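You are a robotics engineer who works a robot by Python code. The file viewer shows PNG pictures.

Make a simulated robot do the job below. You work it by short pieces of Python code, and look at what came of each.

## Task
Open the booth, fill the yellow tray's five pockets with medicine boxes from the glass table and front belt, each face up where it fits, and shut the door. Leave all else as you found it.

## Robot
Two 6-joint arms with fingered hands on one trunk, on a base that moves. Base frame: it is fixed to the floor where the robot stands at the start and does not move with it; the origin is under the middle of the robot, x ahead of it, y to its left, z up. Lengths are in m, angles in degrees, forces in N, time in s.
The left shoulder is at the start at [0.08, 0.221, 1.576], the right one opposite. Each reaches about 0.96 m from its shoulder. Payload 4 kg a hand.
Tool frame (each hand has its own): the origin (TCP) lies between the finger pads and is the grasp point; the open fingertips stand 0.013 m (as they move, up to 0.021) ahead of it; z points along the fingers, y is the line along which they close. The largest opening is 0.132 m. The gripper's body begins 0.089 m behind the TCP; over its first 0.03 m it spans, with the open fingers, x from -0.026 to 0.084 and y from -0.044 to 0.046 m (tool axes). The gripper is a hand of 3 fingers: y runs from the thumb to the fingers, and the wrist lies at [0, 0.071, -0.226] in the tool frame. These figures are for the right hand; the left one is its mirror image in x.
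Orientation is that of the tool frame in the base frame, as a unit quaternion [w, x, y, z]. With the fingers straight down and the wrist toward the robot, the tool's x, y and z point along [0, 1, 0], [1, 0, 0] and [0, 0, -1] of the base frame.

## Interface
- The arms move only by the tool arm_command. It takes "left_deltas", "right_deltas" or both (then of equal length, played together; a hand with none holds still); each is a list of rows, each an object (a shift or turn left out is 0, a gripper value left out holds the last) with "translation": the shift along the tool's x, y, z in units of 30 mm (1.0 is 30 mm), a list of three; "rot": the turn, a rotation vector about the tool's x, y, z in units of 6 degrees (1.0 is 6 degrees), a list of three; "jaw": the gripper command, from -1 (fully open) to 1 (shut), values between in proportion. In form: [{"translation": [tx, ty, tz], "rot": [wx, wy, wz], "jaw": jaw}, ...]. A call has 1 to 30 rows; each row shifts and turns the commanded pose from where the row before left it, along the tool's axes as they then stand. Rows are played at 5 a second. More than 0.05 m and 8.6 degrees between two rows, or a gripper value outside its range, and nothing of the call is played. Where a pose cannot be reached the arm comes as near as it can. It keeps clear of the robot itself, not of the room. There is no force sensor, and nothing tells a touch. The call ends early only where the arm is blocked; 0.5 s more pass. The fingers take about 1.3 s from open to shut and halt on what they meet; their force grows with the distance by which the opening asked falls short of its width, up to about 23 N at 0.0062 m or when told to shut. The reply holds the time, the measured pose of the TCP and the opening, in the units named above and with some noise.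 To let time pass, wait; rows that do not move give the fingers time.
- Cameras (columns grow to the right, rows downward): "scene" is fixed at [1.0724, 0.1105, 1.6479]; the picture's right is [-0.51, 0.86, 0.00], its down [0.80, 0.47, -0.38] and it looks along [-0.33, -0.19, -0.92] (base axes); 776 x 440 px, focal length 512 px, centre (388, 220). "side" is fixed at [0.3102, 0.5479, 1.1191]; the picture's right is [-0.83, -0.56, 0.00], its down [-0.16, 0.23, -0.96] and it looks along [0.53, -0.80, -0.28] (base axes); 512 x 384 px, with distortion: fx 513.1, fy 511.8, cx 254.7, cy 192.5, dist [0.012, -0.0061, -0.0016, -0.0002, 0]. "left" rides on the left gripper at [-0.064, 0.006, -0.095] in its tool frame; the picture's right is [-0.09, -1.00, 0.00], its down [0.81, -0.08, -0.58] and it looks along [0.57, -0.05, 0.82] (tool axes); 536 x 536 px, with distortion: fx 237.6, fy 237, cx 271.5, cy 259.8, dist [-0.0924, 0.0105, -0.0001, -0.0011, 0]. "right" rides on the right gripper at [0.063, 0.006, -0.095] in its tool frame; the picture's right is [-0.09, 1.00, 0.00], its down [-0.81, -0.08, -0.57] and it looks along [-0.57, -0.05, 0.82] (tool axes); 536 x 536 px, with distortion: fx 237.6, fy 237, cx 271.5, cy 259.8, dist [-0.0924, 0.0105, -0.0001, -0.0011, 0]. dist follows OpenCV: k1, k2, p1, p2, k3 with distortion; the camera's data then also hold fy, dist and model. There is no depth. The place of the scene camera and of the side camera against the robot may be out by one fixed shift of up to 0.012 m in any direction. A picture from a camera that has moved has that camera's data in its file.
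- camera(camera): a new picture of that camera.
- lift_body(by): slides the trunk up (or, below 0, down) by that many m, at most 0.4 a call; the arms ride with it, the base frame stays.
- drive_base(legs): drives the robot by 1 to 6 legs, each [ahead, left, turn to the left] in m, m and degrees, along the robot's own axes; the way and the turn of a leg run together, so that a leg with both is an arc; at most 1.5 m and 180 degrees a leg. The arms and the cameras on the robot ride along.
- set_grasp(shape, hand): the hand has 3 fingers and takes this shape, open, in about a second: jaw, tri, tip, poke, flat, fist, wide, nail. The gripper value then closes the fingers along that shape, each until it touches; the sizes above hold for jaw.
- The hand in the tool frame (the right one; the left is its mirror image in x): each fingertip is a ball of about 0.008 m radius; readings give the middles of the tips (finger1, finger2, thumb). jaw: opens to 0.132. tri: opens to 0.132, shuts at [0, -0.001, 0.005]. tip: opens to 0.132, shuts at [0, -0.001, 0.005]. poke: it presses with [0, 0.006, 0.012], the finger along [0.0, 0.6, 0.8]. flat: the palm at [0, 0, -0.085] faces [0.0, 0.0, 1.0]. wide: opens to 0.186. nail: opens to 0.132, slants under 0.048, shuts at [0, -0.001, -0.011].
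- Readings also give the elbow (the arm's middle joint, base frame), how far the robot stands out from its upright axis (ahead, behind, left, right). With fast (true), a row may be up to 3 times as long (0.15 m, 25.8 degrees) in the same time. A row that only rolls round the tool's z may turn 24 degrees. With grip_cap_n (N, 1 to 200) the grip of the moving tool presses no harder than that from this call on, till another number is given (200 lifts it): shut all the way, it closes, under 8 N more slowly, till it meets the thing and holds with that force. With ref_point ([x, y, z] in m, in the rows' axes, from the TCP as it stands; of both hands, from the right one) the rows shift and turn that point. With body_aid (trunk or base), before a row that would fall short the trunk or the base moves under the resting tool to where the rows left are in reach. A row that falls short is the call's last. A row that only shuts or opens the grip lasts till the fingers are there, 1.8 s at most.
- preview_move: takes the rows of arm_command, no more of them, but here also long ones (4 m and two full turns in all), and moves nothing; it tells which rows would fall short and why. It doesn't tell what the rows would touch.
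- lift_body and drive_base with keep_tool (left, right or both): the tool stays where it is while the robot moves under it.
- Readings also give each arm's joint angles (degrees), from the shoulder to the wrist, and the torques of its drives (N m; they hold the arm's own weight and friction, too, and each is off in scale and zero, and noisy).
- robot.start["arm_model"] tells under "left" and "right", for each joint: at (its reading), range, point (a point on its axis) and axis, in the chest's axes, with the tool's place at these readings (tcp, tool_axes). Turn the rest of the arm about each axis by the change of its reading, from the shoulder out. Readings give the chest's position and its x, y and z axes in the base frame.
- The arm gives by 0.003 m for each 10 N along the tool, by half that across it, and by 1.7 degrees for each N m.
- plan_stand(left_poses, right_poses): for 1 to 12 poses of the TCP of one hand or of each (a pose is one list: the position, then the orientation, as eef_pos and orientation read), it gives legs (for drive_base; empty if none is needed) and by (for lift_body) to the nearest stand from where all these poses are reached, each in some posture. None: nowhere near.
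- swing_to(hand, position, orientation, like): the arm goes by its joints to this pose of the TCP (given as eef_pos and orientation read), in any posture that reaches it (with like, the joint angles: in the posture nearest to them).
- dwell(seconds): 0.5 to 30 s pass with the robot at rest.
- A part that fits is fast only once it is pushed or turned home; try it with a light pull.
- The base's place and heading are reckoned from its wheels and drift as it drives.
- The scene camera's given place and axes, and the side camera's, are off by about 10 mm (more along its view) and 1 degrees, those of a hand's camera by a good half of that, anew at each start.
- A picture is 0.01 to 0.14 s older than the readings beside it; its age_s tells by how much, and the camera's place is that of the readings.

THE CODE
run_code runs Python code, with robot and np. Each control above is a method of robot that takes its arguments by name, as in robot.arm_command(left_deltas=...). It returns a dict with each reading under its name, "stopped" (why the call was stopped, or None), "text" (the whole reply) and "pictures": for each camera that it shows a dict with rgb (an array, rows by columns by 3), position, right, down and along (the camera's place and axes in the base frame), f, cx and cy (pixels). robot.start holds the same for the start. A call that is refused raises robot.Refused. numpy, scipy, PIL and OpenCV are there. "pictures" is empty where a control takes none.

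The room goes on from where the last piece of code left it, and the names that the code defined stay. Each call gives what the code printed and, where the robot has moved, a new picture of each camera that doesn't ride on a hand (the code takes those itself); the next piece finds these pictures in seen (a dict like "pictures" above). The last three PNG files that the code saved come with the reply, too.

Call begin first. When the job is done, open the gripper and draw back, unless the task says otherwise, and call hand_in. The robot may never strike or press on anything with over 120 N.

Request:
begin()

```text
The code runs in /workdir/runs/start0.
t: 0.0
left_eef_pos: [0.4727, 0.1316, 0.8749]
left_orientation: [-0.001, 0.707, 0.707, -0.001]
left_opening: 0.132
left_shape: jaw
left_fingertips: [[-0.0119, 0.0731, 0.0051], [0.0121, 0.074, 0.0051], [0.0006, -0.0749, 0.0042]]
left_joint angles: [-11.0, 17.7, 0.0, 56.8, 7.7, -113.7, 11.6]
left_joint torques: [-0.31, 15.37, 0.35, 7.11, 0.14, -0.57, 0.03]
left_elbow: [0.2277, 0.1958, 1.2302]
right_eef_pos: [0.5182, -0.2578, 0.8943]
right_orientation: [-0.001, 0.707, 0.708, -0.001]
right_opening: 0.132
right_shape: jaw
right_fingertips: [[0.012, 0.074, 0.0049], [-0.0122, 0.0733, 0.0057], [0.0006, -0.0746, 0.004]]
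right_joint angles: [4.2, 24.0, 0.0, 50.9, -2.9, -114.7, -4.4]
right_joint torques: [-1.47, 22.58, -1.5, 6.9, -0.27, -0.97, -0.11]
right_elbow: [0.2669, -0.2332, 1.2494]
trunk travel left (down, up): [-0.828, 0.012]
robot x, y, heading: [0.0019, -0.003, -0.0]
stands out: [0.646, 0.29, 0.304, 0.3]
chest position: [0.005, 0.0001, 1.5757]
chest axes: [[1.0, 0.0, -0.0028], [0.0, 1.0, 0.0003], [0.0028, -0.0003, 1.0]]
at 0 s; pictures: scene, side
```

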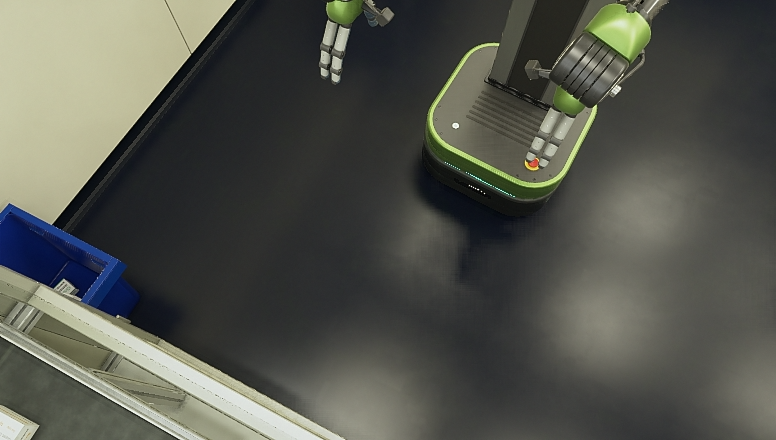

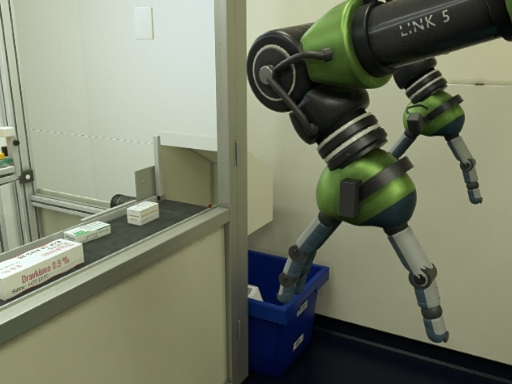

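```python
import numpy as np, json
from PIL import Image
for k,v in robot.start.items():
    if k not in('pictures','text'): print(k,v)
for k,v in robot.start['pictures'].items():
    print(k,{a:b for a,b in v.items() if a!='rgb'})
for c in ['left','right']:
    r=robot.camera(camera=c)
    p=r['pictures'][c]
    print({a:b for a,b in p.items() if a!='rgb'})
    Image.fromarray(p['rgb']).save(c+'.png')
print(r['text'])
print([m for m in dir(robot) if not m.startswith('_')])
```

```text
stopped None
t 0.0
left_eef_pos [0.4727, 0.1316, 0.8749]
left_orientation [-0.001, 0.707, 0.707, -0.001]
left_opening 0.132
left_shape jaw
left_fingertips [[-0.0119, 0.0731, 0.0051], [0.0121, 0.074, 0.0051], [0.0006, -0.0749, 0.0042]]
left_joint angles [-11.0, 17.7, 0.0, 56.8, 7.7, -113.7, 11.6]
left_joint torques [-0.31, 15.37, 0.35, 7.11, 0.14, -0.57, 0.03]
left_elbow [0.2277, 0.1958, 1.2302]
right_eef_pos [0.5182, -0.2578, 0.8943]
right_orientation [-0.001, 0.707, 0.708, -0.001]
right_opening 0.132
right_shape jaw
right_fingertips [[0.012, 0.074, 0.0049], [-0.0122, 0.0733, 0.0057], [0.0006, -0.0746, 0.004]]
right_joint angles [4.2, 24.0, 0.0, 50.9, -2.9, -114.7, -4.4]
right_joint torques [-1.47, 22.58, -1.5, 6.9, -0.27, -0.97, -0.11]
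right_elbow [0.2669, -0.2332, 1.2494]
trunk travel left (down, up) [-0.828, 0.012]
robot x, y, heading [0.0019, -0.003, -0.0]
stands out [0.646, 0.29, 0.304, 0.3]
chest position [0.005, 0.0001, 1.5757]
chest axes [[1.0, 0.0, -0.0028], [0.0, 1.0, 0.0003], [0.0028, -0.0003, 1.0]]
arm_model {'left': {'at': [-10.98, 17.71, 0.0, 56.81, 7.67, -113.71, 11.58], 'range': [[-107.0, 107.0], [-66.0, 124.0], [0.0, 0.0], [2.0, 147.0], [-164.0, 164.0], [-115.0, 115.0], [-172.0, 172.0]], 'point': [[0.0754, 0.2214, 0.1039], [0.0757, 0.2213, 0.0003], [0.1096, 0.2148, -0.1068], [0.2241, 0.1926, -0.345], [0.3179, 0.1744, -0.4105], [0.5381, 0.1317, -0.4719], [0.4933, 0.1317, -0.5258]], 'axis': [[-0.0028, 0.0003, 1.0], [-0.1905, -0.9817, -0.0002], [0.0, 0.0, 0.0], [-0.1905, -0.9817, -0.0002], [-0.9468, 0.1837, 0.2642], [-0.1542, -0.9797, 0.1285], [0.6393, 0.0003, 0.7689]], 'slides': [False, False, False, False, False, False, False], 'tcp': [0.4684, 0.1317, -0.6979], 'tool_axes': [[-0.0002, 1.0, -0.0002], [1.0, 0.0002, 0.0045], [0.0045, -0.0002, -1.0]]}, 'right': {'at': [4.18, 23.96, 0.0, 50.95, -2.95, -114.71, -4.44], 'range': [[-107.0, 107.0], [-66.0, 124.0], [0.0, 0.0], [2.0, 147.0], [-164.0, 164.0], [-115.0, 115.0], [-172.0, 172.0]], 'point': [[0.0754, -0.2203, 0.104], [0.0757, -0.2203, 0.0004], [0.1215, -0.2237, -0.1023], [0.263, -0.2341, -0.3263], [0.3587, -0.2411, -0.3912], [0.5829, -0.2575, -0.4511], [0.5381, -0.2575, -0.5049]], 'axis': [[0.0028, -0.0003, -1.0], [-0.073, -0.9973, 0.0001], [0.0, 0.0, 0.0], [-0.073, -0.9973, 0.0001], [0.9637, -0.0705, -0.2576], [-0.0597, -0.997, 0.0498], [-0.6393, -0.0002, -0.7689]], 'slides': [False, False, False, False, False, False, False], 'tcp': [0.5132, -0.2575, -0.677], 'tool_axes': [[0.0001, 1.0, -0.0003], [1.0, -0.0001, 0.0045], [0.0045, -0.0003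, -1.0]]}}
scene {'position': array([1.0724, 0.1105, 1.6479]), 'right': array([-0.5057,  0.8627,  0.    ]), 'down': array([ 0.7973,  0.4674, -0.3819]), 'along': array([-0.3295, -0.1931, -0.9242]), 'f': 511.8, 'cx': 388.0, 'cy': 220.0, 'age_s': 0.115}
right {'position': array([ 0.5239, -0.1944,  0.9904]), 'right': array([ 0.9957, -0.0928, -0.0012]), 'down': array([-0.0753, -0.8154,  0.5739]), 'along': array([-0.0543, -0.5714, -0.8189]), 'f': 237.6, 'cx': 271.5, 'cy': 259.8, 'fy': 237.0, 'dist': array([-0.0924,  0.0105, -0.0001, -0.0011,  0.    ]), 'model': 'radial', 'age_s': 0.118}
left {'position': array([0.4798, 0.068 , 0.9693]), 'right': array([-0.9956, -0.0944,  0.    ]), 'down': array([-0.0771,  0.8132,  0.5769]), 'along': array([-0.0544,  0.5743, -0.8169]), 'f': 237.6, 'cx': 271.5, 'cy': 259.8, 'fy': 237.0, 'dist': array([-0.0924,  0.0105, -0.0001, -0.0011,  0.    ]), 'model': 'radial', 'age_s': 0.096}
side {'position': array([0.3102, 0.5479, 1.1191]), 'right': array([-0.8307, -0.5567,  0.    ]), 'down': array([-0.1573,  0.2348, -0.9592]), 'along': array([ 0.534 , -0.7968, -0.2826]), 'f': 513.1, 'cx': 254.7, 'cy': 192.5, 'fy': 511.8, 'dist': array([ 0.012 , -0.0061, -0.0016, -0.0002,  0.    ]), 'model': 'radial', 'age_s': 0.112}
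{'position': array([0.4798, 0.068 , 0.9693]), 'right': array([-0.9956, -0.0944,  0.    ]), 'down': array([-0.0771,  0.8132,  0.5769]), 'along': array([-0.0544,  0.5743, -0.8169]), 'f': 237.6, 'cx': 271.5, 'cy': 259.8, 'fy': 237.0, 'dist': array([-0.0924,  0.0105, -0.0001, -0.0011,  0.    ]), 'model': 'radial', 'age_s': 0.096}
{'position': array([ 0.5239, -0.1944,  0.9904]), 'right': array([ 0.9957, -0.0928, -0.0012]), 'down': array([-0.0753, -0.8154,  0.5739]), 'along': array([-0.0543, -0.5714, -0.8189]), 'f': 237.6, 'cx': 271.5, 'cy': 259.8, 'fy': 237.0, 'dist': array([-0.0924,  0.0105, -0.0001, -0.0011,  0.    ]), 'model': 'radial', 'age_s': 0.118}
taken
['Refused', 'start']
at 0 s; pictures: left.png, right.png
```

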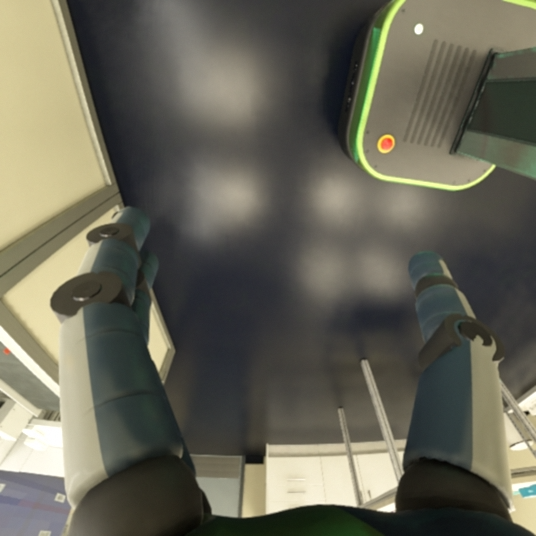

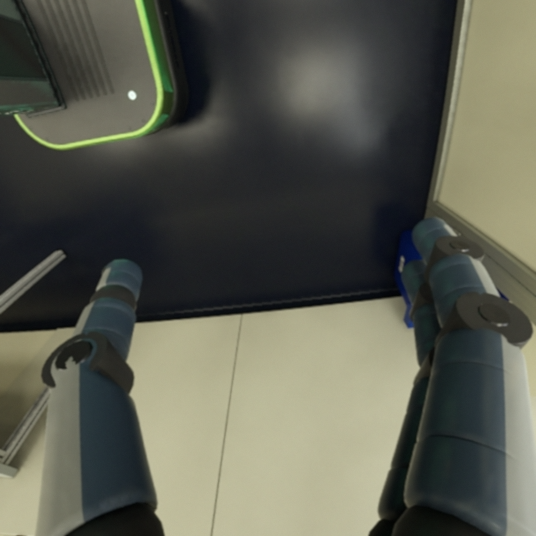

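```python
src = r'''
import numpy as np, cv2, time
from PIL import Image, ImageDraw
from scipy.spatial.transform import Rotation as Rot
np.set_printoptions(precision=4,suppress=True,linewidth=150)
S={}
def upd(r):
    for k,v in r.items():
        if k not in ('pictures','text'): S[k]=v
    return r
def q2R(q): return Rot.from_quat([q[1],q[2],q[3],q[0]]).as_matrix()
def R2q(R):
    q=Rot.from_matrix(R).as_quat(); return [float(q[3]),float(q[0]),float(q[1]),float(q[2])]
def pose(h): return np.array(S[h+'_eef_pos'],float), q2R(S[h+'_orientation'])
def nrm(v):
    v=np.array(v,float); return v/np.linalg.norm(v)
def Rzy(z,y):
    z=nrm(z); y=np.array(y,float); y=nrm(y-z*(y@z)); return np.column_stack([np.cross(y,z),y,z])
def Rzx(z,x):
    z=nrm(z); x=np.array(x,float); x=nrm(x-z*(x@z)); return np.column_stack([x,np.cross(z,x),z])
def Rax(ax,deg): return Rot.from_rotvec(nrm(ax)*np.radians(deg)).as_matrix()
def RZ(d): return Rax([0,0,1],d)
def ray(p,uv):
    K=np.array([[p['f'],0,p['cx']],[0,p.get('fy',p['f']),p['cy']],[0,0,1.]])
    d=np.array(p.get('dist',np.zeros(5)),float)
    n=cv2.undistortPointsIter(np.array([[uv]],float),K,d,None,None,(3,100,1e-9))[0,0]
    v=n[0]*np.array(p['right'])+n[1]*np.array(p['down'])+np.array(p['along'])
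    return np.array(p['position'],float),nrm(v)
def hit(p,uv,val,ax=2):
    o,d=ray(p,uv); return o+d*(val-o[ax])/d[ax]
def proj(p,P):
    P=np.atleast_2d(np.array(P,float))-np.array(p['position'])
    c=np.column_stack([P@np.array(p['right']),P@np.array(p['down']),P@np.array(p['along'])])
    K=np.array([[p['f'],0,p['cx']],[0,p.get('fy',p['f']),p['cy']],[0,0,1.]])
    d=np.array(p.get('dist',np.zeros(5)),float)
    return cv2.projectPoints(c,np.zeros(3),np.zeros(3),K,d)[0][:,0]
def tri(*obs):
    A=np.zeros((3,3));b=np.zeros(3);rs=[]
    for p,uv in obs:
        o,d=ray(p,uv);M=np.eye(3)-np.outer(d,d);A+=M;b+=M@o;rs.append((o,M))
    X=np.linalg.solve(A,b)
    return X,[round(float(np.linalg.norm(M@(X-o))),4) for o,M in rs]
PIC={}
def cam(c,name=None,scale=2,save=True):
    p=robot.camera(camera=c)['pictures'][c]
    if name: PIC[name]=p
    if save:
        im=Image.fromarray(p['rgb']); im=im.resize((int(im.width*scale),int(im.height*scale)),Image.LANCZOS); im.save((name or c)+'.png')
    return p
def crop(p,box,scale=4,fn='crop.png',grid=20):
    im=Image.fromarray(p['rgb']).crop(box); im=im.resize((int(im.width*scale),int(im.height*scale)),Image.BICUBIC)
    if grid:
        d=ImageDraw.Draw(im)
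        for x in range((box[0]//grid+1)*grid,box[2],grid):
            X=(x-box[0]+.5)*scale; d.line([(X,0),(X,8)],fill=(255,0,0)); d.text((X+2,8),str(x),fill=(255,0,0))
        for y in range((box[1]//grid+1)*grid,box[3],grid):
            Y=(y-box[1]+.5)*scale; d.line([(0,Y),(8,Y)],fill=(255,0,0)); d.text((10,Y-5),str(y),fill=(255,0,0))
    im.save(fn)
def rows_to(p0,R0,p1,R1,step=0.04,dstep=7.0,jaw=None,n=None):
    rv=Rot.from_matrix(R0.T@R1).as_rotvec(); dp=np.array(p1,float)-p0
    if n is None: n=int(max(1,np.ceil(np.linalg.norm(dp)/step),np.ceil(np.degrees(np.linalg.norm(rv))/dstep)))
    rows=[];R=R0.copy();dR=Rot.from_rotvec(rv/n).as_matrix()
    for i in range(n):
        r={'translation':[float(x) for x in R.T@dp/n/0.03],'rot':[float(x) for x in np.degrees(rv/n)/6]}
        if jaw is not None: r['jaw']=float(jaw)
        rows.append(r);R=R@dR
    return rows
def st(h=None):
    for a in ([h] if h else ['left','right']):
        print(a,S[a+'_eef_pos'],S[a+'_orientation'],'open',S[a+'_opening'],'J',S[a+'_joint angles'],'elb',S[a+'_elbow'])
    print('t',S['t'],'base',S['robot x, y, heading'],'chest',S['chest position'],'out',S['stands out'],'stopped',S['stopped'])
def swing(h,p,R,like=None):
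    kw={} if like is None else {'like':[float(x) for x in like]}
    r=upd(robot.swing_to(hand=h,position=[float(x) for x in p],orientation=R2q(R),**kw)); return r
'''
open('h.py','w').write(src); exec(src)
upd(robot.start)
pl=robot.start['pictures']['left']; pr=robot.start['pictures']['right']; ps=robot.start['pictures']['scene']
for uv in [(75,0),(120,190),(175,350)]: print(hit(pl,uv,0))
for uv in [(472,0),(432,205),(400,296),(0,332)]: print(hit(pr,uv,0))
Rr=Rzx([1,0,0],[0,0,1])
p,R=pose('right')
print(robot.preview_move(right_deltas=rows_to(p,R,[0.55,-0.3,1.4],Rr,n=5))['text'])
```

```text
[ 1.1167 -0.1823 -0.    ]
[1.0973 0.4445 0.    ]
[1.023  1.5972 0.    ]
[1.1947 0.0694 0.    ]
[ 1.2186 -0.6475  0.    ]
[ 1.1896 -1.2157  0.    ]
[-1.7113 -1.378   0.    ]
right hand would fall short: row 1, 2, 3, 4, 5 (row 1: joint 5 at its end (1 is at the shoulder); short by 0.097 m and 23.0 degrees; another posture of the arm reaches the last pose; with body_aid the robot looks for a place from which the rows are in reach)
right fingertips at the last pose, as now bent (base frame): [[0.552, -0.374, 1.414], [0.552, -0.374, 1.39], [0.551, -0.225, 1.402]]
at 0 s; pictures: scene, side
```

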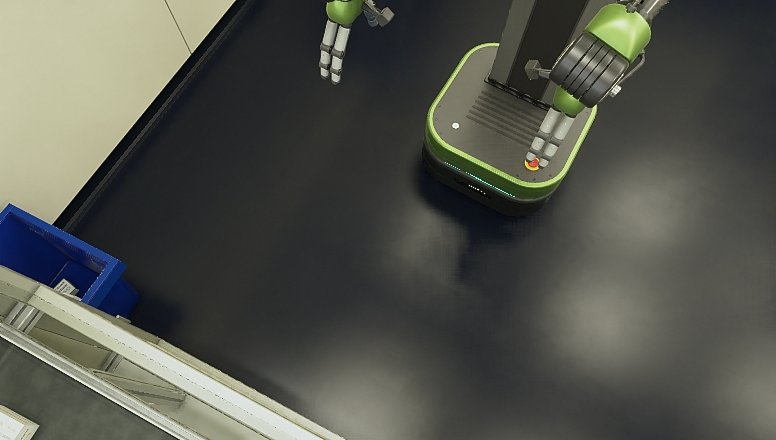

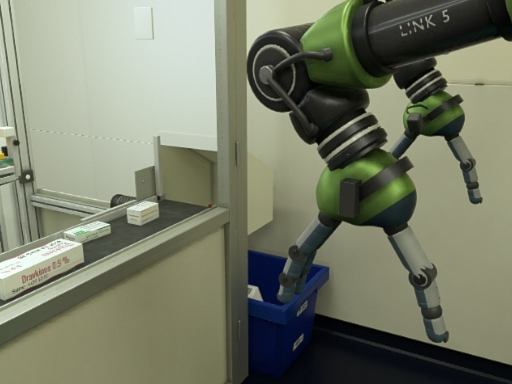

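```python
src2=r'''
from scipy.optimize import least_squares
AM=robot.start['arm_model']
def fk_c(h,q):
    m=AM[h]; R=np.eye(3); t=np.zeros(3); pts=[]
    for i in range(7):
        p=np.array(m['point'][i]); pts.append(R@p+t)
        a=np.array(m['axis'][i],float)
        if np.linalg.norm(a)<.5: continue
        Ri=Rot.from_rotvec(nrm(a)*np.radians(q[i]-m['at'][i])).as_matrix()
        t=R@(p-Ri@p)+t; R=R@Ri
    T=np.array(m['tool_axes']).T
    u,_,v=np.linalg.svd(T);T=u@v
    return R@np.array(m['tcp'])+t,R@T,np.array(pts)
def chest():
    return np.array(S['chest position'],float),np.array(S['chest axes'],float).T
def fk(h,q,ch=None):
    c,C=ch or chest(); p,R,pts=fk_c(h,q); return C@p+c,C@R,pts@C.T+c
IDX=[0,1,3,4,5,6]
def ik1(h,p,R,q0,ch=None):
    ch=ch or chest(); rg=np.array(AM[h]['range'])[IDX]
    def f(x):
        q=np.zeros(7);q[IDX]=x; P,Q,_=fk(h,q,ch)
        return np.r_[P-p,0.3*Rot.from_matrix(R.T@Q).as_rotvec()]
    x0=np.clip(np.array(q0,float)[IDX],rg[:,0]+.01,rg[:,1]-.01)
    s=least_squares(f,x0,bounds=(rg[:,0],rg[:,1]),x_scale=50,max_nfev=40)
    q=np.zeros(7);q[IDX]=s.x
    return q,float(np.linalg.norm(s.fun))
def ikall(h,p,R,ch=None):
    out=[]; p=np.array(p,float)
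    for j5,j6 in [(0,-60),(0,60),(120,60),(-120,60),(120,-60),(-120,-60)]:
      for j7 in (-110,0,110):
        q,e=ik1(h,p,R,[0,30,0,70,j5,j6,j7],ch)
        if e<1e-3 and not any(np.abs(q-o).max()<3 for o in out): out.append(q)
    return out
def margin(h,q):
    rg=np.array(AM[h]['range'])[IDX];x=np.array(q)[IDX]; return float(min((x-rg[:,0]).min(),(rg[:,1]-x).min()))
def J(h): return np.array(S[h+'_joint angles'],float)
'''
open('k.py','w').write(src2); exec(src2)
for h in ['left','right']:
    print(fk(h,J(h))[0],pose(h)[0])
t=time.time()
for q in ikall('right',[0.6,-0.3,1.45],Rzx([1,0,0.25],[0,0,1])): print(q)
for q in ikall('left',[0.6,0.3,1.45],Rzx([1,0,0.25],[0,0,-1])): print(q)
print(time.time()-t)
```

```text
[0.4713 0.1318 0.8764] [0.4727 0.1316 0.8749]
[ 0.5165 -0.2572  0.8973] [ 0.5182 -0.2578  0.8943]
[ 26.5922   1.9961   0.     128.4102  83.5446 -65.9625  30.5128]
[  26.5941    1.9793    0.      128.4206  -96.4643   65.9624 -149.4814]
[ 26.4277   1.9243   0.     128.5219  83.4035 -65.8378  30.5722]
[  26.4457    1.9278    0.      128.5089  -96.5723   65.851  -149.4403]
2.238008975982666
at 0 s; pictures: none, as the robot has not moved
```

```python
r=swing('right',[0.6,-0.3,1.45],Rzx([1,0,0.25],[0,0,1]),like=[26,2,0,128,83,-66,30]); st('right')
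r=swing('left',[0.6,0.3,1.45],Rzx([1,0,0.25],[0,0,-1]),like=[26,2,0,128,83,-66,30]); st('left')
cam('left','L1');cam('right','R1')
```

```text
right [0.6011, -0.3005, 1.4491] [-0.001, 0.617, 0.0, 0.787] open 0.132 J [26.7, 1.9, 0.0, 128.8, 83.4, -66.2, 31.0] elb [0.1245, -0.2448, 1.2059]
t 3.4 base [0.0019, -0.003, -0.0] chest [0.0044, -0.0003, 1.5754] out [0.62, 0.29, 0.304, 0.437] stopped None
left [0.6003, 0.2994, 1.4496] [0.787, 0.001, 0.617, 0.0] open 0.132 J [26.7, 2.0, 0.0, 128.8, 83.4, -66.2, 31.0] elb [0.1243, 0.2433, 1.2021]
t 7.0 base [0.0019, -0.003, -0.0] chest [0.0034, -0.0007, 1.5764] out [0.619, 0.29, 0.437, 0.436] stopped None
at 7 s; pictures: scene, side, L1.png, R1.png
```

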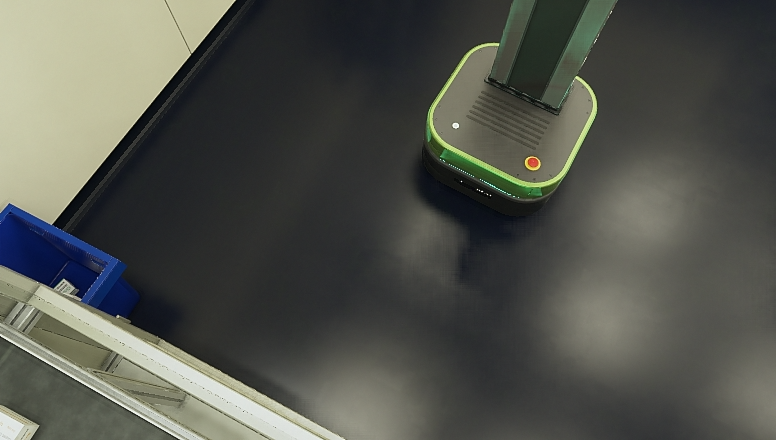

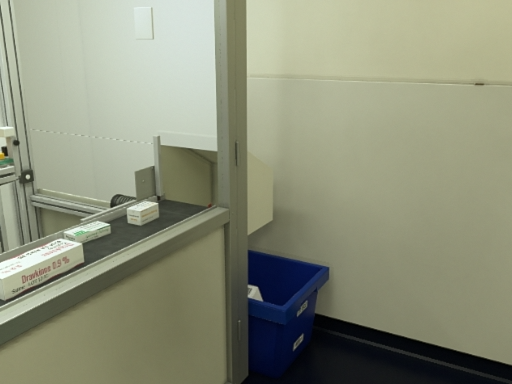

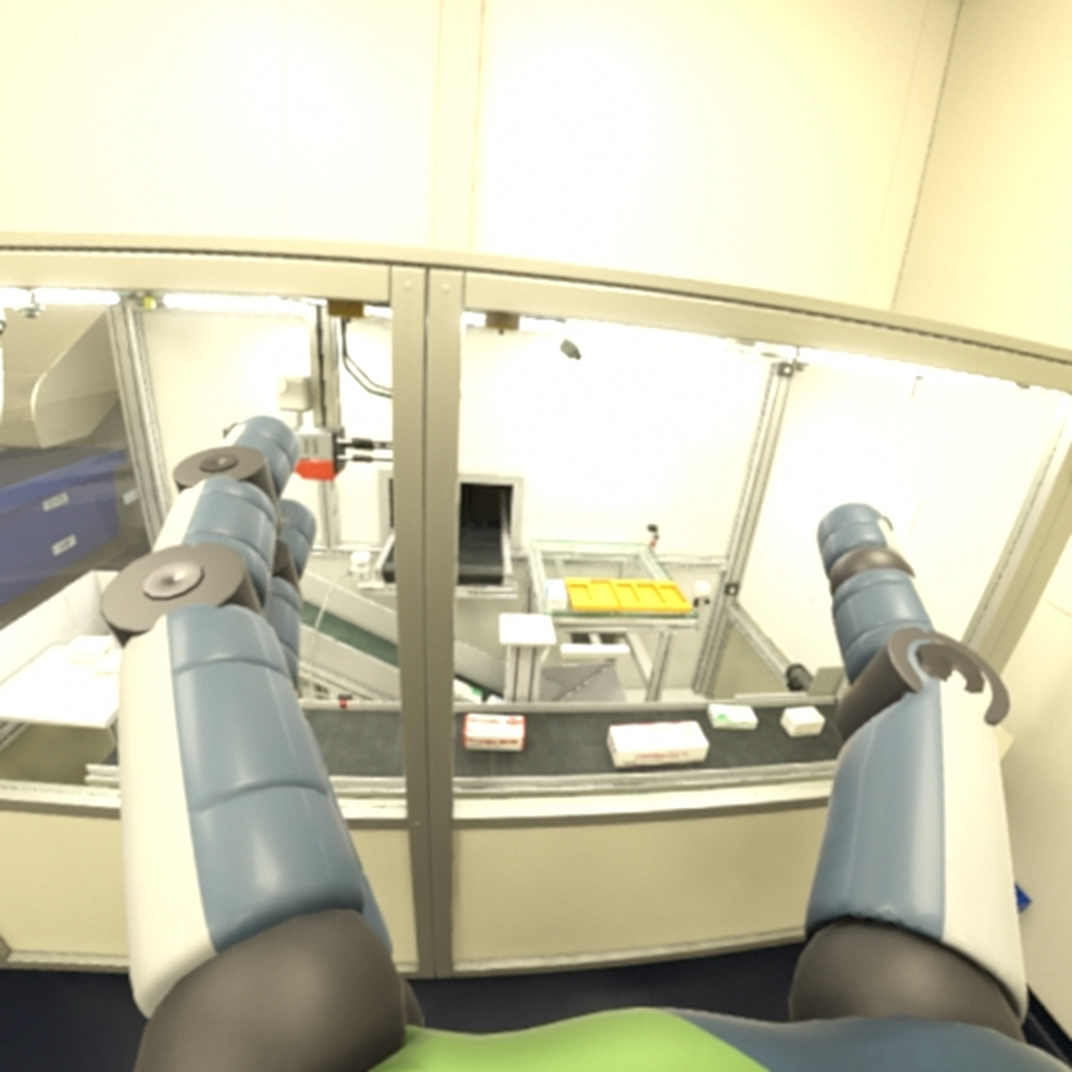

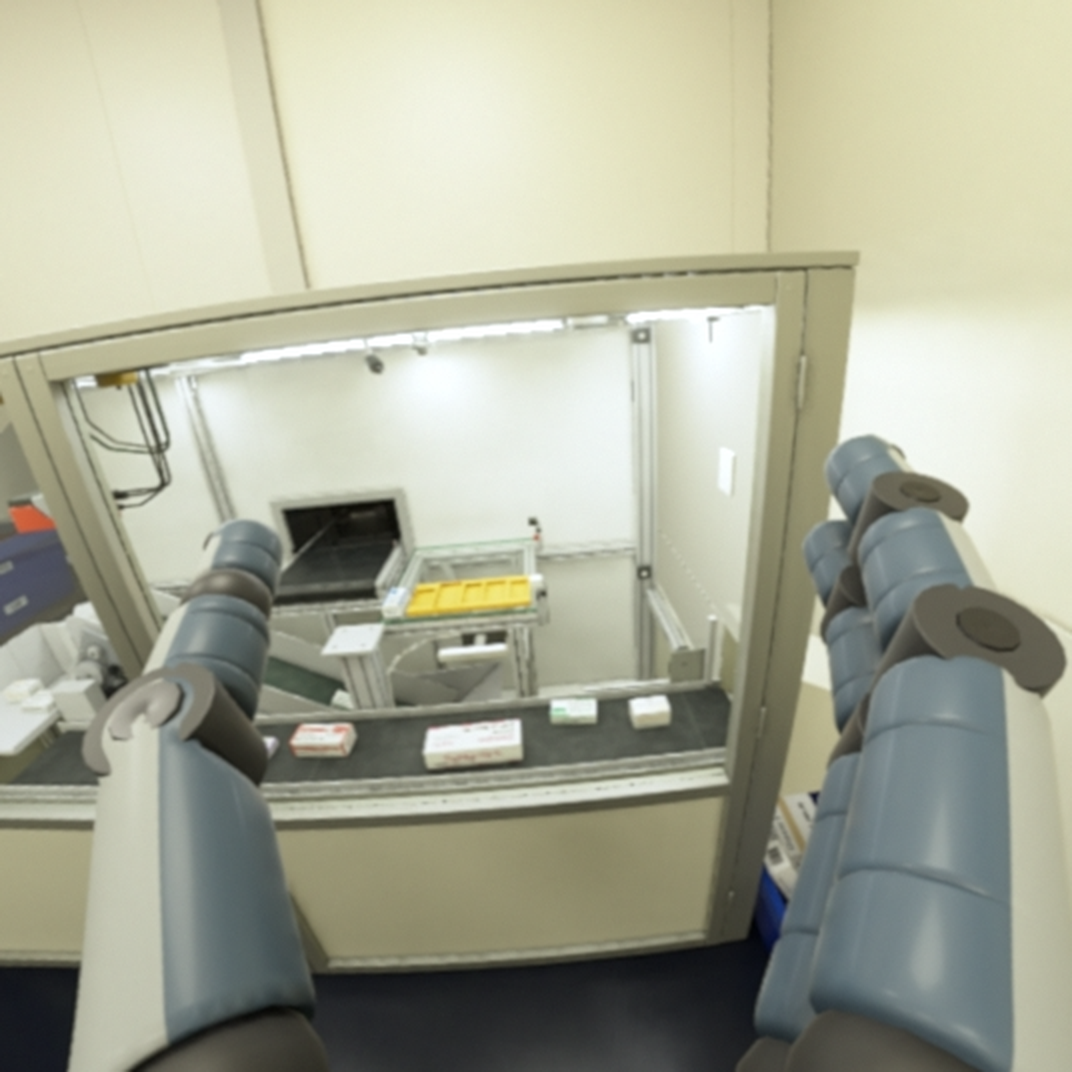

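```python
L1,R1=PIC['L1'],PIC['R1']
def T2(a,b): return tri((L1,(a[0]/2,a[1]/2)),(R1,(b[0]/2,b[1]/2)))
print('top seam',T2((428,268),(15,358)))
print('door glass top left',T2((464,310),(50,382)))
print('tray',T2((566,579),(417,584)),T2((692,611),(531,604)))
print('box',T2((494,722),(324,730)),T2((657,738),(473,736)),T2((732,712),(573,707)),T2((803,715),(650,704)))
print('plate',T2((527,628),(354,638)))
print('floor', hit(L1,(435/2,977/2),0),hit(R1,(720/2,945/2),0),hit(R1,(748/2,940/2),0),hit(R1,(328/2,972/2),0))
crop(L1,(150,110,330,500),3,'a.png'); crop(R1,(170,250,370,400),5,'b.png'); crop(R1,(330,110,450,490),3,'c.png')
```

```text
top seam (array([1.0877, 0.4294, 1.5548]), [0.0003, 0.0003])
door glass top left (array([1.0891, 0.3867, 1.5142]), [0.0019, 0.0019])
tray (array([1.7035, 0.1517, 0.845 ]), [0.0013, 0.0013]) (array([ 1.5841, -0.1888,  0.8304]), [0.0028, 0.0028])
box (array([1.329 , 0.3236, 0.6579]), [0.0007, 0.0007]) (array([ 1.296 , -0.0522,  0.6615]), [0.0003, 0.0003]) (array([ 1.4016, -0.282 ,  0.6414]), [0.0056, 0.0056]) (array([ 1.3819, -0.4676,  0.6535]), [0.0054, 0.0054])
plate (array([1.477 , 0.2611, 0.8219]), [0.0005, 0.0005])
floor [1.0905 0.4281 0.    ] [ 1.1472 -0.624   0.    ] [ 1.1531 -0.7003  0.    ] [1.0948 0.4205 0.    ]
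at 7 s; pictures: a.png, b.png, c.png
```

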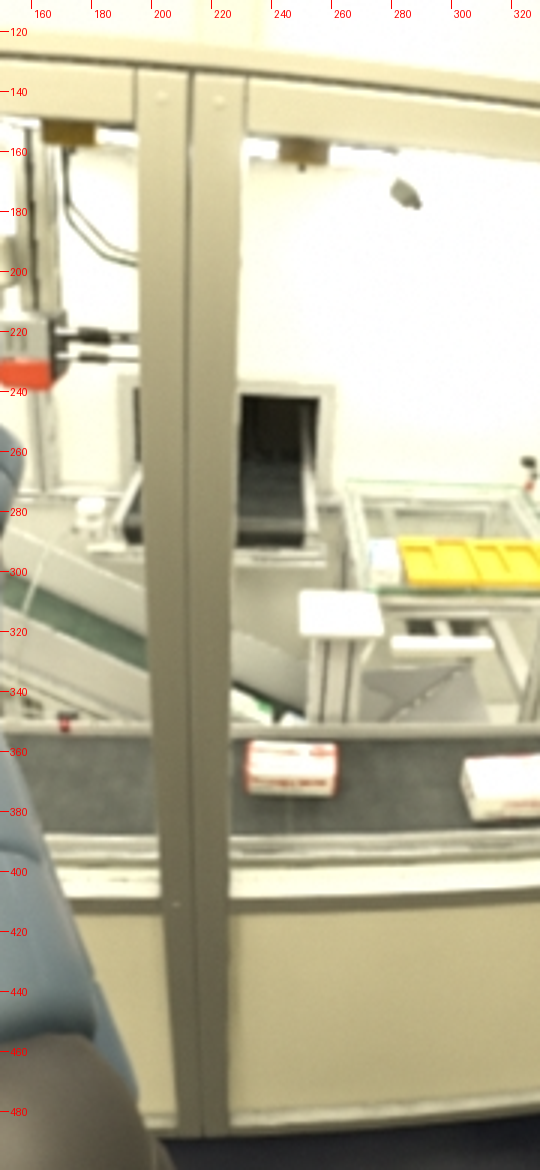

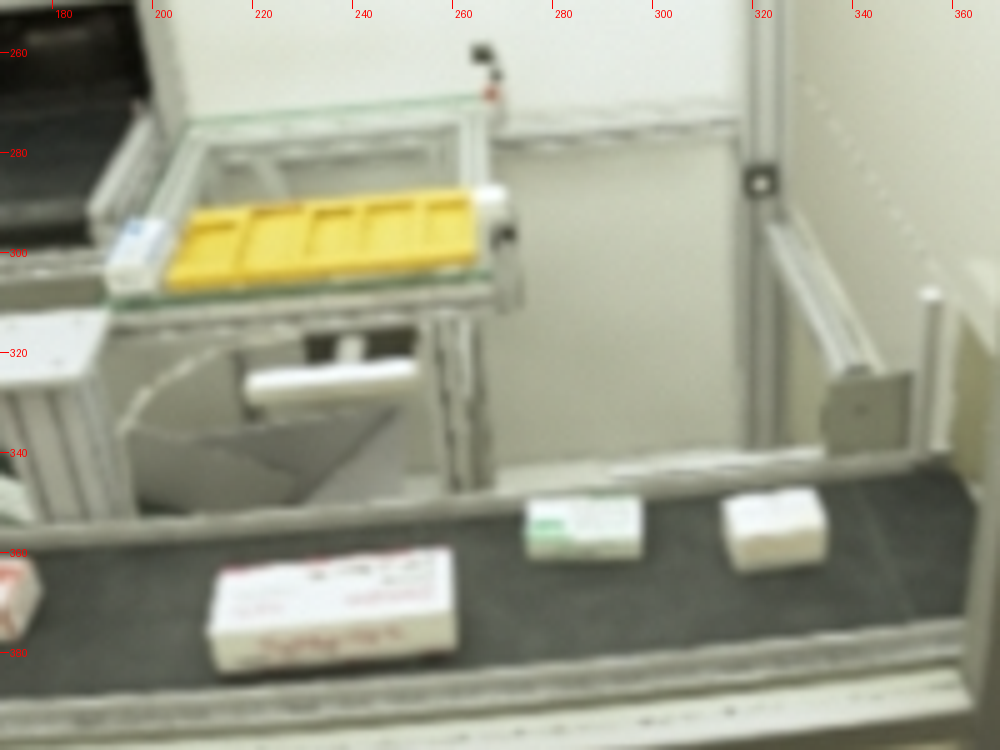

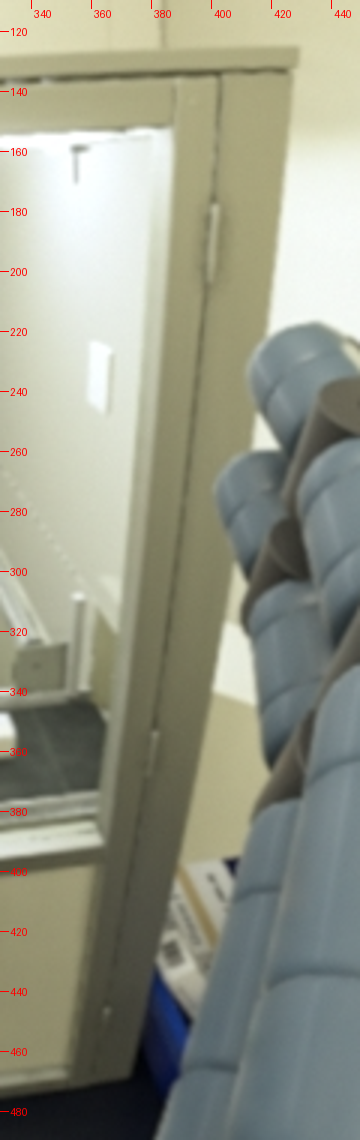

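```python
r=upd(robot.drive_base(legs=[[0,0.15,30]])); st()
print({k:{a:b for a,b in v.items() if a!='rgb'} for k,v in r['pictures'].items()})
cam('left','L2');cam('right','R2')
```

```text
left [0.3323, 0.7068, 1.449] [0.761, -0.16, 0.596, 0.201] open 0.132 J [26.7, 1.9, 0.0, 128.9, 83.4, -66.2, 31.0] elb [-0.0534, 0.4144, 1.1985]
right [0.6284, 0.1854, 1.4494] [-0.202, 0.596, 0.16, 0.761] open 0.132 J [26.6, 1.9, 0.0, 129.0, 83.3, -66.1, 31.1] elb [0.1862, -0.0021, 1.2009]
t 9.5 base [-0.0371, 0.1459, 29.9] chest [-0.0379, 0.1488, 1.5755] out [0.619, 0.29, 0.438, 0.435] stopped None
{}
at 9 s; pictures: scene, side, L2.png, R2.png
```

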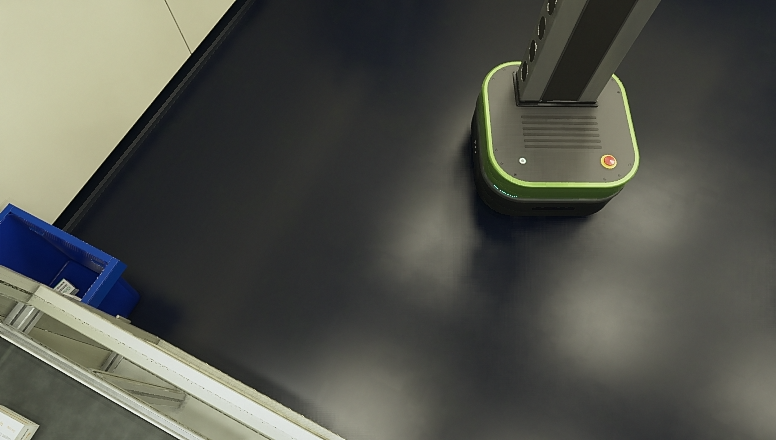

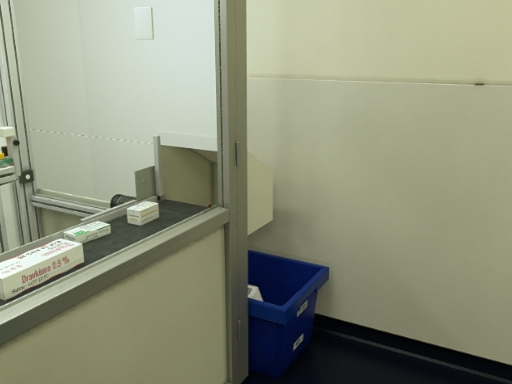

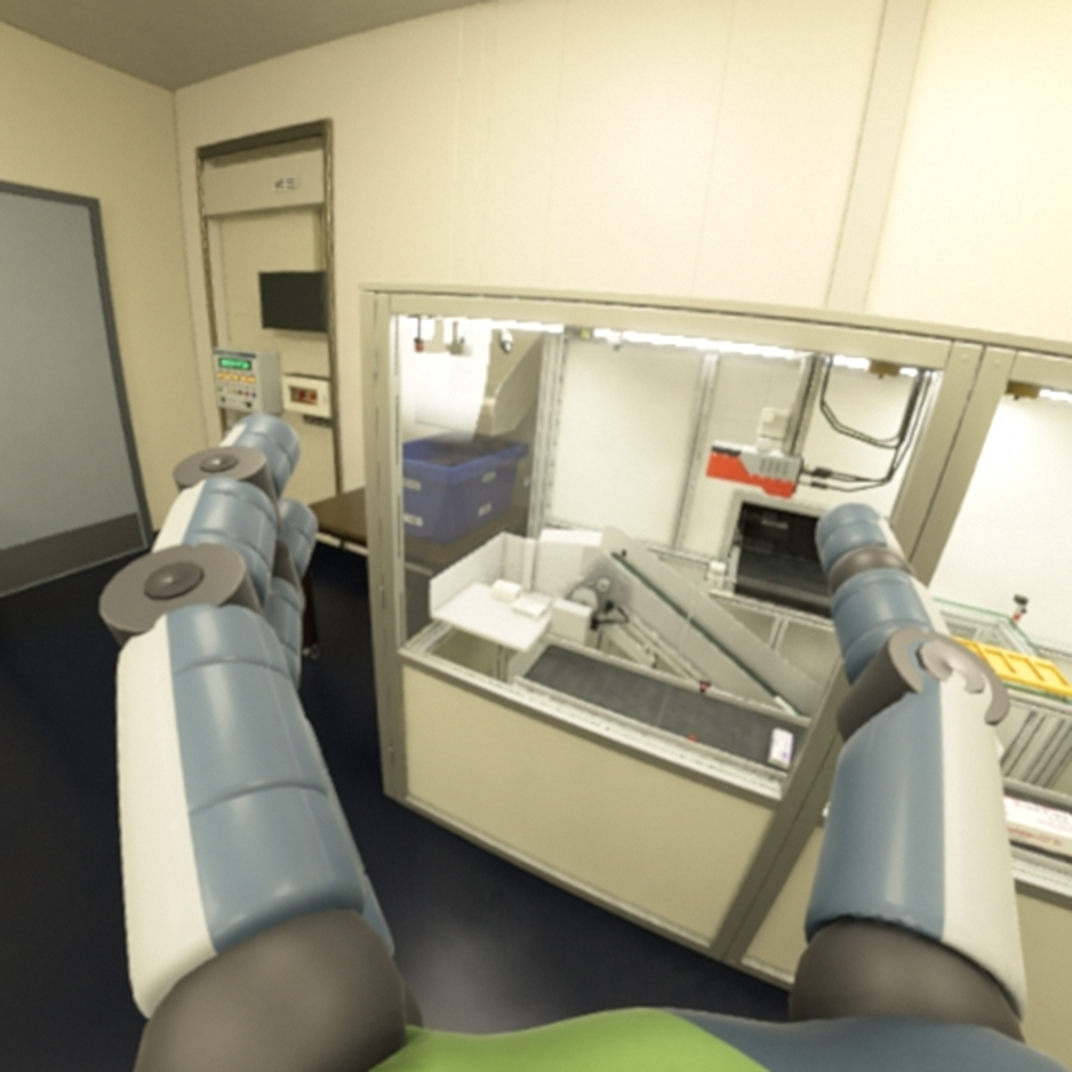

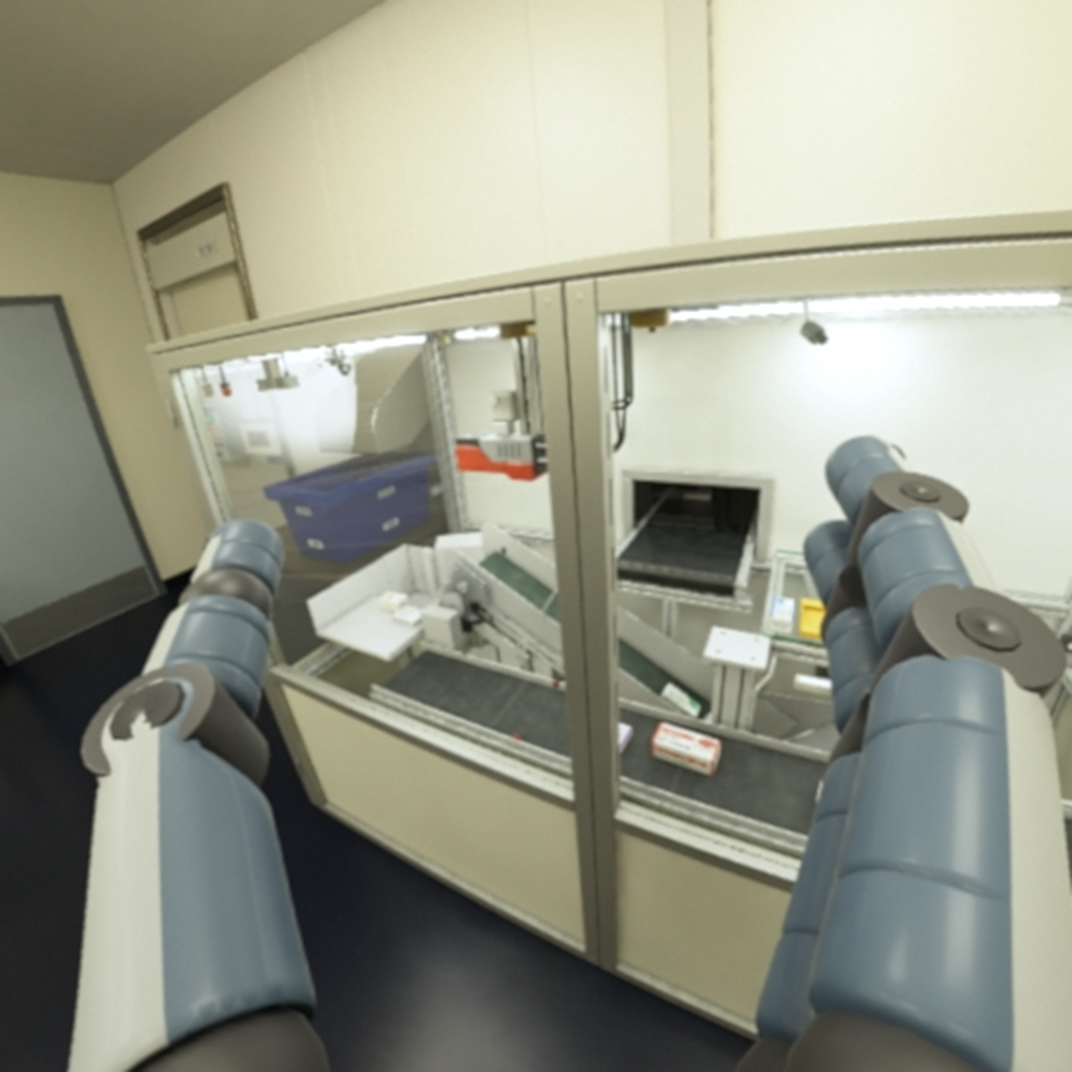

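```python
src3=r'''
def play(h,rows,**kw):
    r=None
    for i in range(0,len(rows),30):
        r=upd(robot.arm_command(**{h+'_deltas':rows[i:i+30]},**kw))
        if r['stopped']: print('STOPPED',r['stopped']); break
    return r
def check(h,p1,R1,n=8,verbose=False):
    p0,R0=pose(h); q=J(h); rv=Rot.from_matrix(R0.T@R1).as_rotvec(); worst=0; mm=999; jump=0
    for s in np.linspace(0,1,n+1)[1:]:
        q2,e=ik1(h,p0+(np.array(p1)-p0)*s,R0@Rot.from_rotvec(rv*s).as_matrix(),q)
        jump=max(jump,np.abs(q2-q).max()); q=q2
        worst=max(worst,e); mm=min(mm,margin(h,q))
        if verbose: print(round(s,2),q.round(0),round(e,4))
    return worst,mm,jump,q
def mv(h,p1,R1=None,step=0.04,dstep=7,jaw=None,force=False,quiet=False,**kw):
    p0,R0=pose(h)
    if R1 is None: R1=R0
    p1=np.array(p1,float)
    if not force:
        w,mm,jp,q=check(h,p1,R1)
        if w>0.003: raise RuntimeError(f'unreachable err {w:.3f} margin {mm:.1f} q {q.round(0)}')
    r=play(h,rows_to(p0,R0,p1,R1,step,dstep,jaw),**kw)
    p,R=pose(h)
    if not quiet: print(h,'at',p,'err',(p-p1).round(4),'ang',round(np.degrees(Rot.from_matrix(R.T@R1).magnitude()),1),'open',S[h+'_opening'],'J',S[h+'_joint angles'])
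    return r
def Rlook(h,az,el,roll=0):
    # camera (approximately) looking at azimuth az, elevation el; upright picture
    e=np.radians(el+35);a=np.radians(az)
    z=np.array([np.cos(e)*np.cos(a),np.cos(e)*np.sin(a),np.sin(e)]);up=np.array([-np.sin(e)*np.cos(a),-np.sin(e)*np.sin(a),np.cos(e)])
    return Rzx(z,up if h=='right' else -up)@RZ(roll)
'''
open('m.py','w').write(src3); exec(src3)
upd(robot.set_grasp(shape='wide',hand='right'))
mv('right',[0.92,0.27,1.42],Rlook('right',40,-10))
cam('right','R3')
```

```text
right at [0.922  0.2702 1.4166] err [ 0.002   0.0002 -0.0034] ang 0.1 open 0.1847 J [22.1, 58.1, 0.0, 23.9, 111.3, -78.8, -29.5]
at 14 s; pictures: scene, side, R3.png
```

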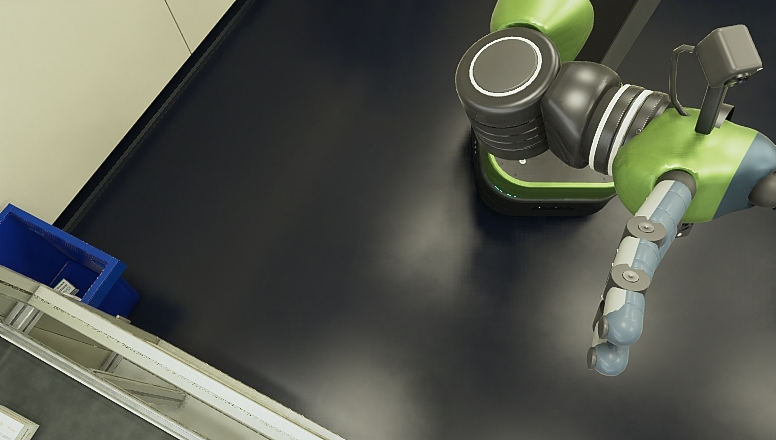

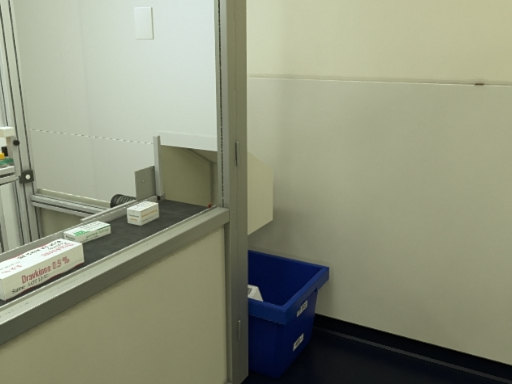

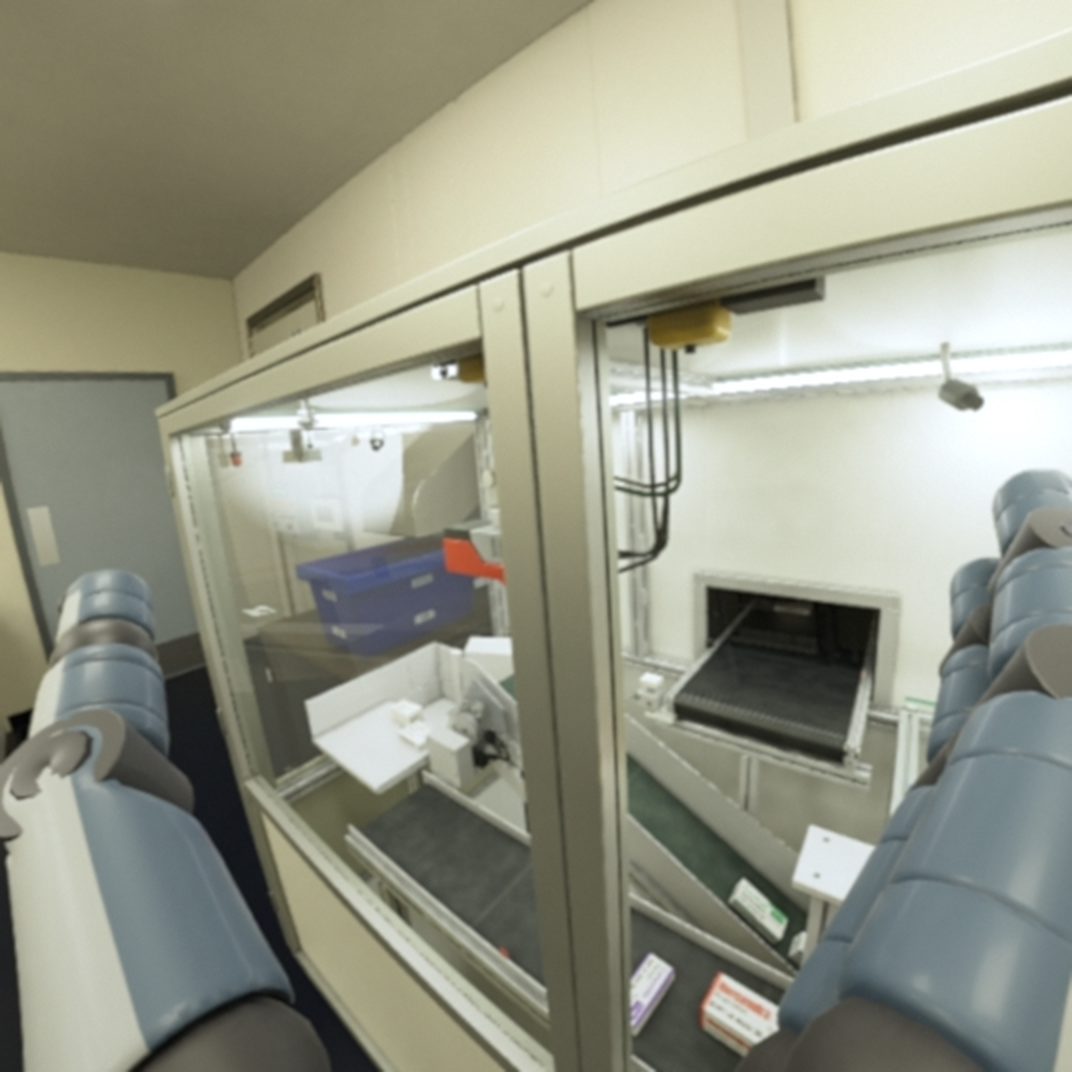

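```python
upd(robot.drive_base(legs=[[0.05,-0.03,-27]]))
st()
crop(PIC['R3'],(240,100,480,240),5,'a.png')
for q in ikall('right',[0.97,0.22,1.42],Rlook('right',15,10)): print(q)
```

```text
left [0.6002, 0.4625, 1.45] [0.787, -0.016, 0.616, 0.021] open 0.132 J [26.8, 1.7, 0.0, 129.2, 83.5, -66.3, 31.1] elb [0.1261, 0.3826, 1.2013]
right [0.9306, -0.1877, 1.4185] [-0.098, 0.533, 0.063, 0.838] open 0.1847 J [22.2, 58.1, 0.0, 24.1, 111.2, -78.8, -29.4] elb [0.4272, -0.1978, 1.4099]
t 16.3 base [0.0196, 0.1304, 2.9] chest [0.0227, 0.1309, 1.5749] out [0.919, 0.29, 0.436, 0.539] stopped None
at 16 s; pictures: scene, side, a.png
```

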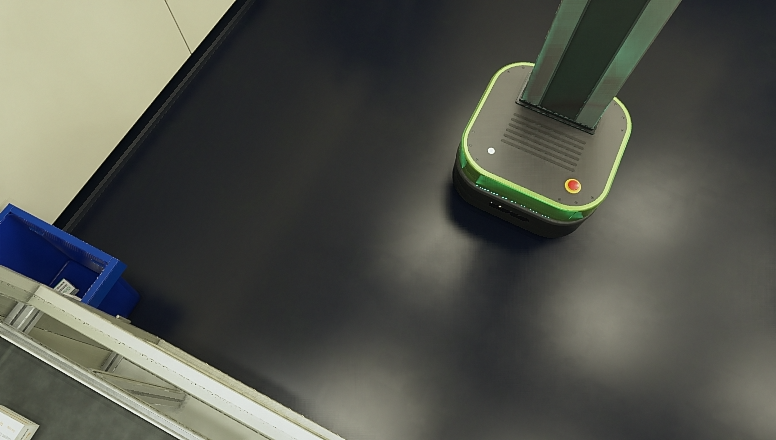

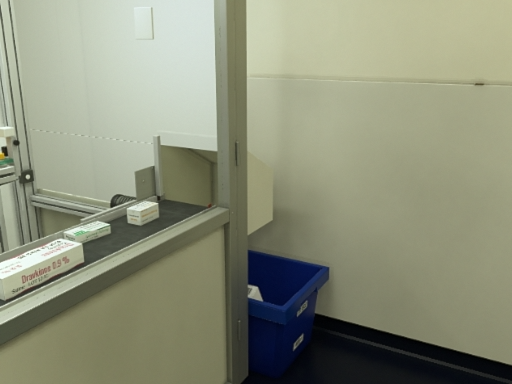

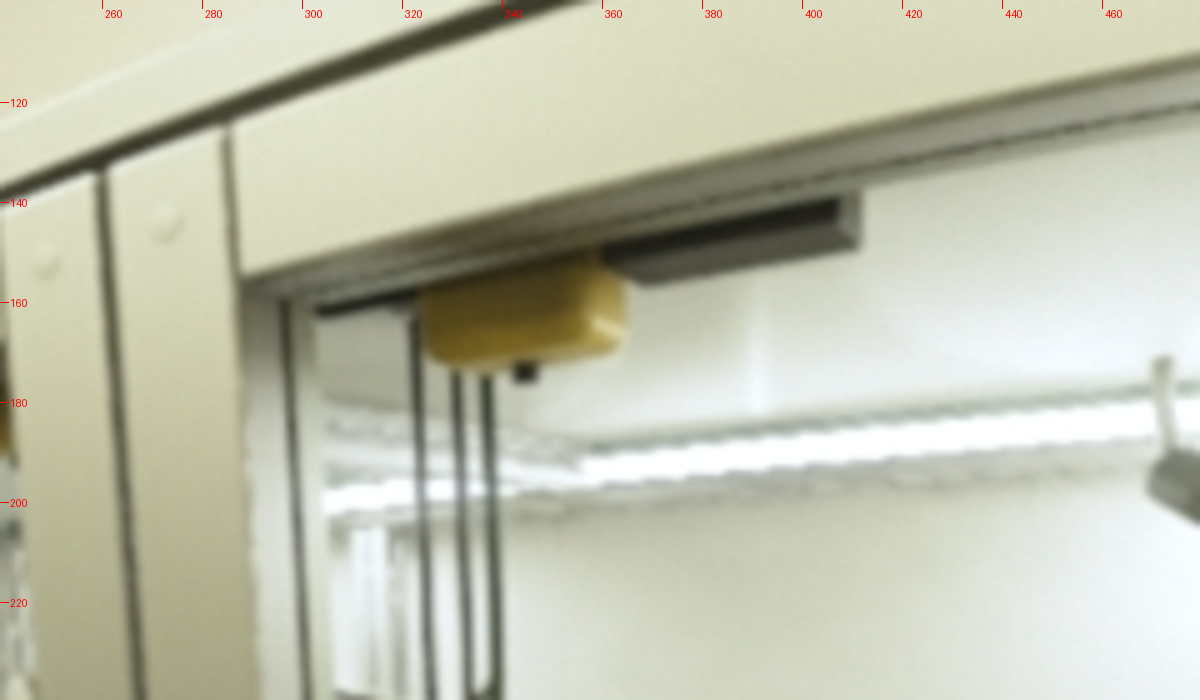

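```python
mv('right',[0.65,-0.25,1.42],Rlook('right',5,-10))
upd(robot.set_grasp(shape='wide',hand='left'))
for P,R in [([0.95,0.42,1.3],Rlook('left',-40,-25)),([0.95,0.3,1.35],Rlook('left',0,0))]:
    print(check('left',P,R))
```

```text
right at [ 0.6495 -0.2508  1.42  ] err [-0.0005 -0.0008  0.    ] ang 0.4 open 0.1847 J [39.8, 9.5, 0.0, 106.0, 105.4, -77.3, 6.1]
(0.09973500314500015, 10.104154640175164, np.float64(46.24324391663748), array([ 15.4835,  62.4993,   0.    ,  12.1042,  94.0207, -89.5753, -18.8507]))
(0.038654879276400114, 10.108588389055765, np.float64(31.50478214453663), array([ -2.0895,  57.1675,   0.    ,  12.1086, 132.7713, -61.3822, -63.4964]))
at 20 s; pictures: scene, side
```

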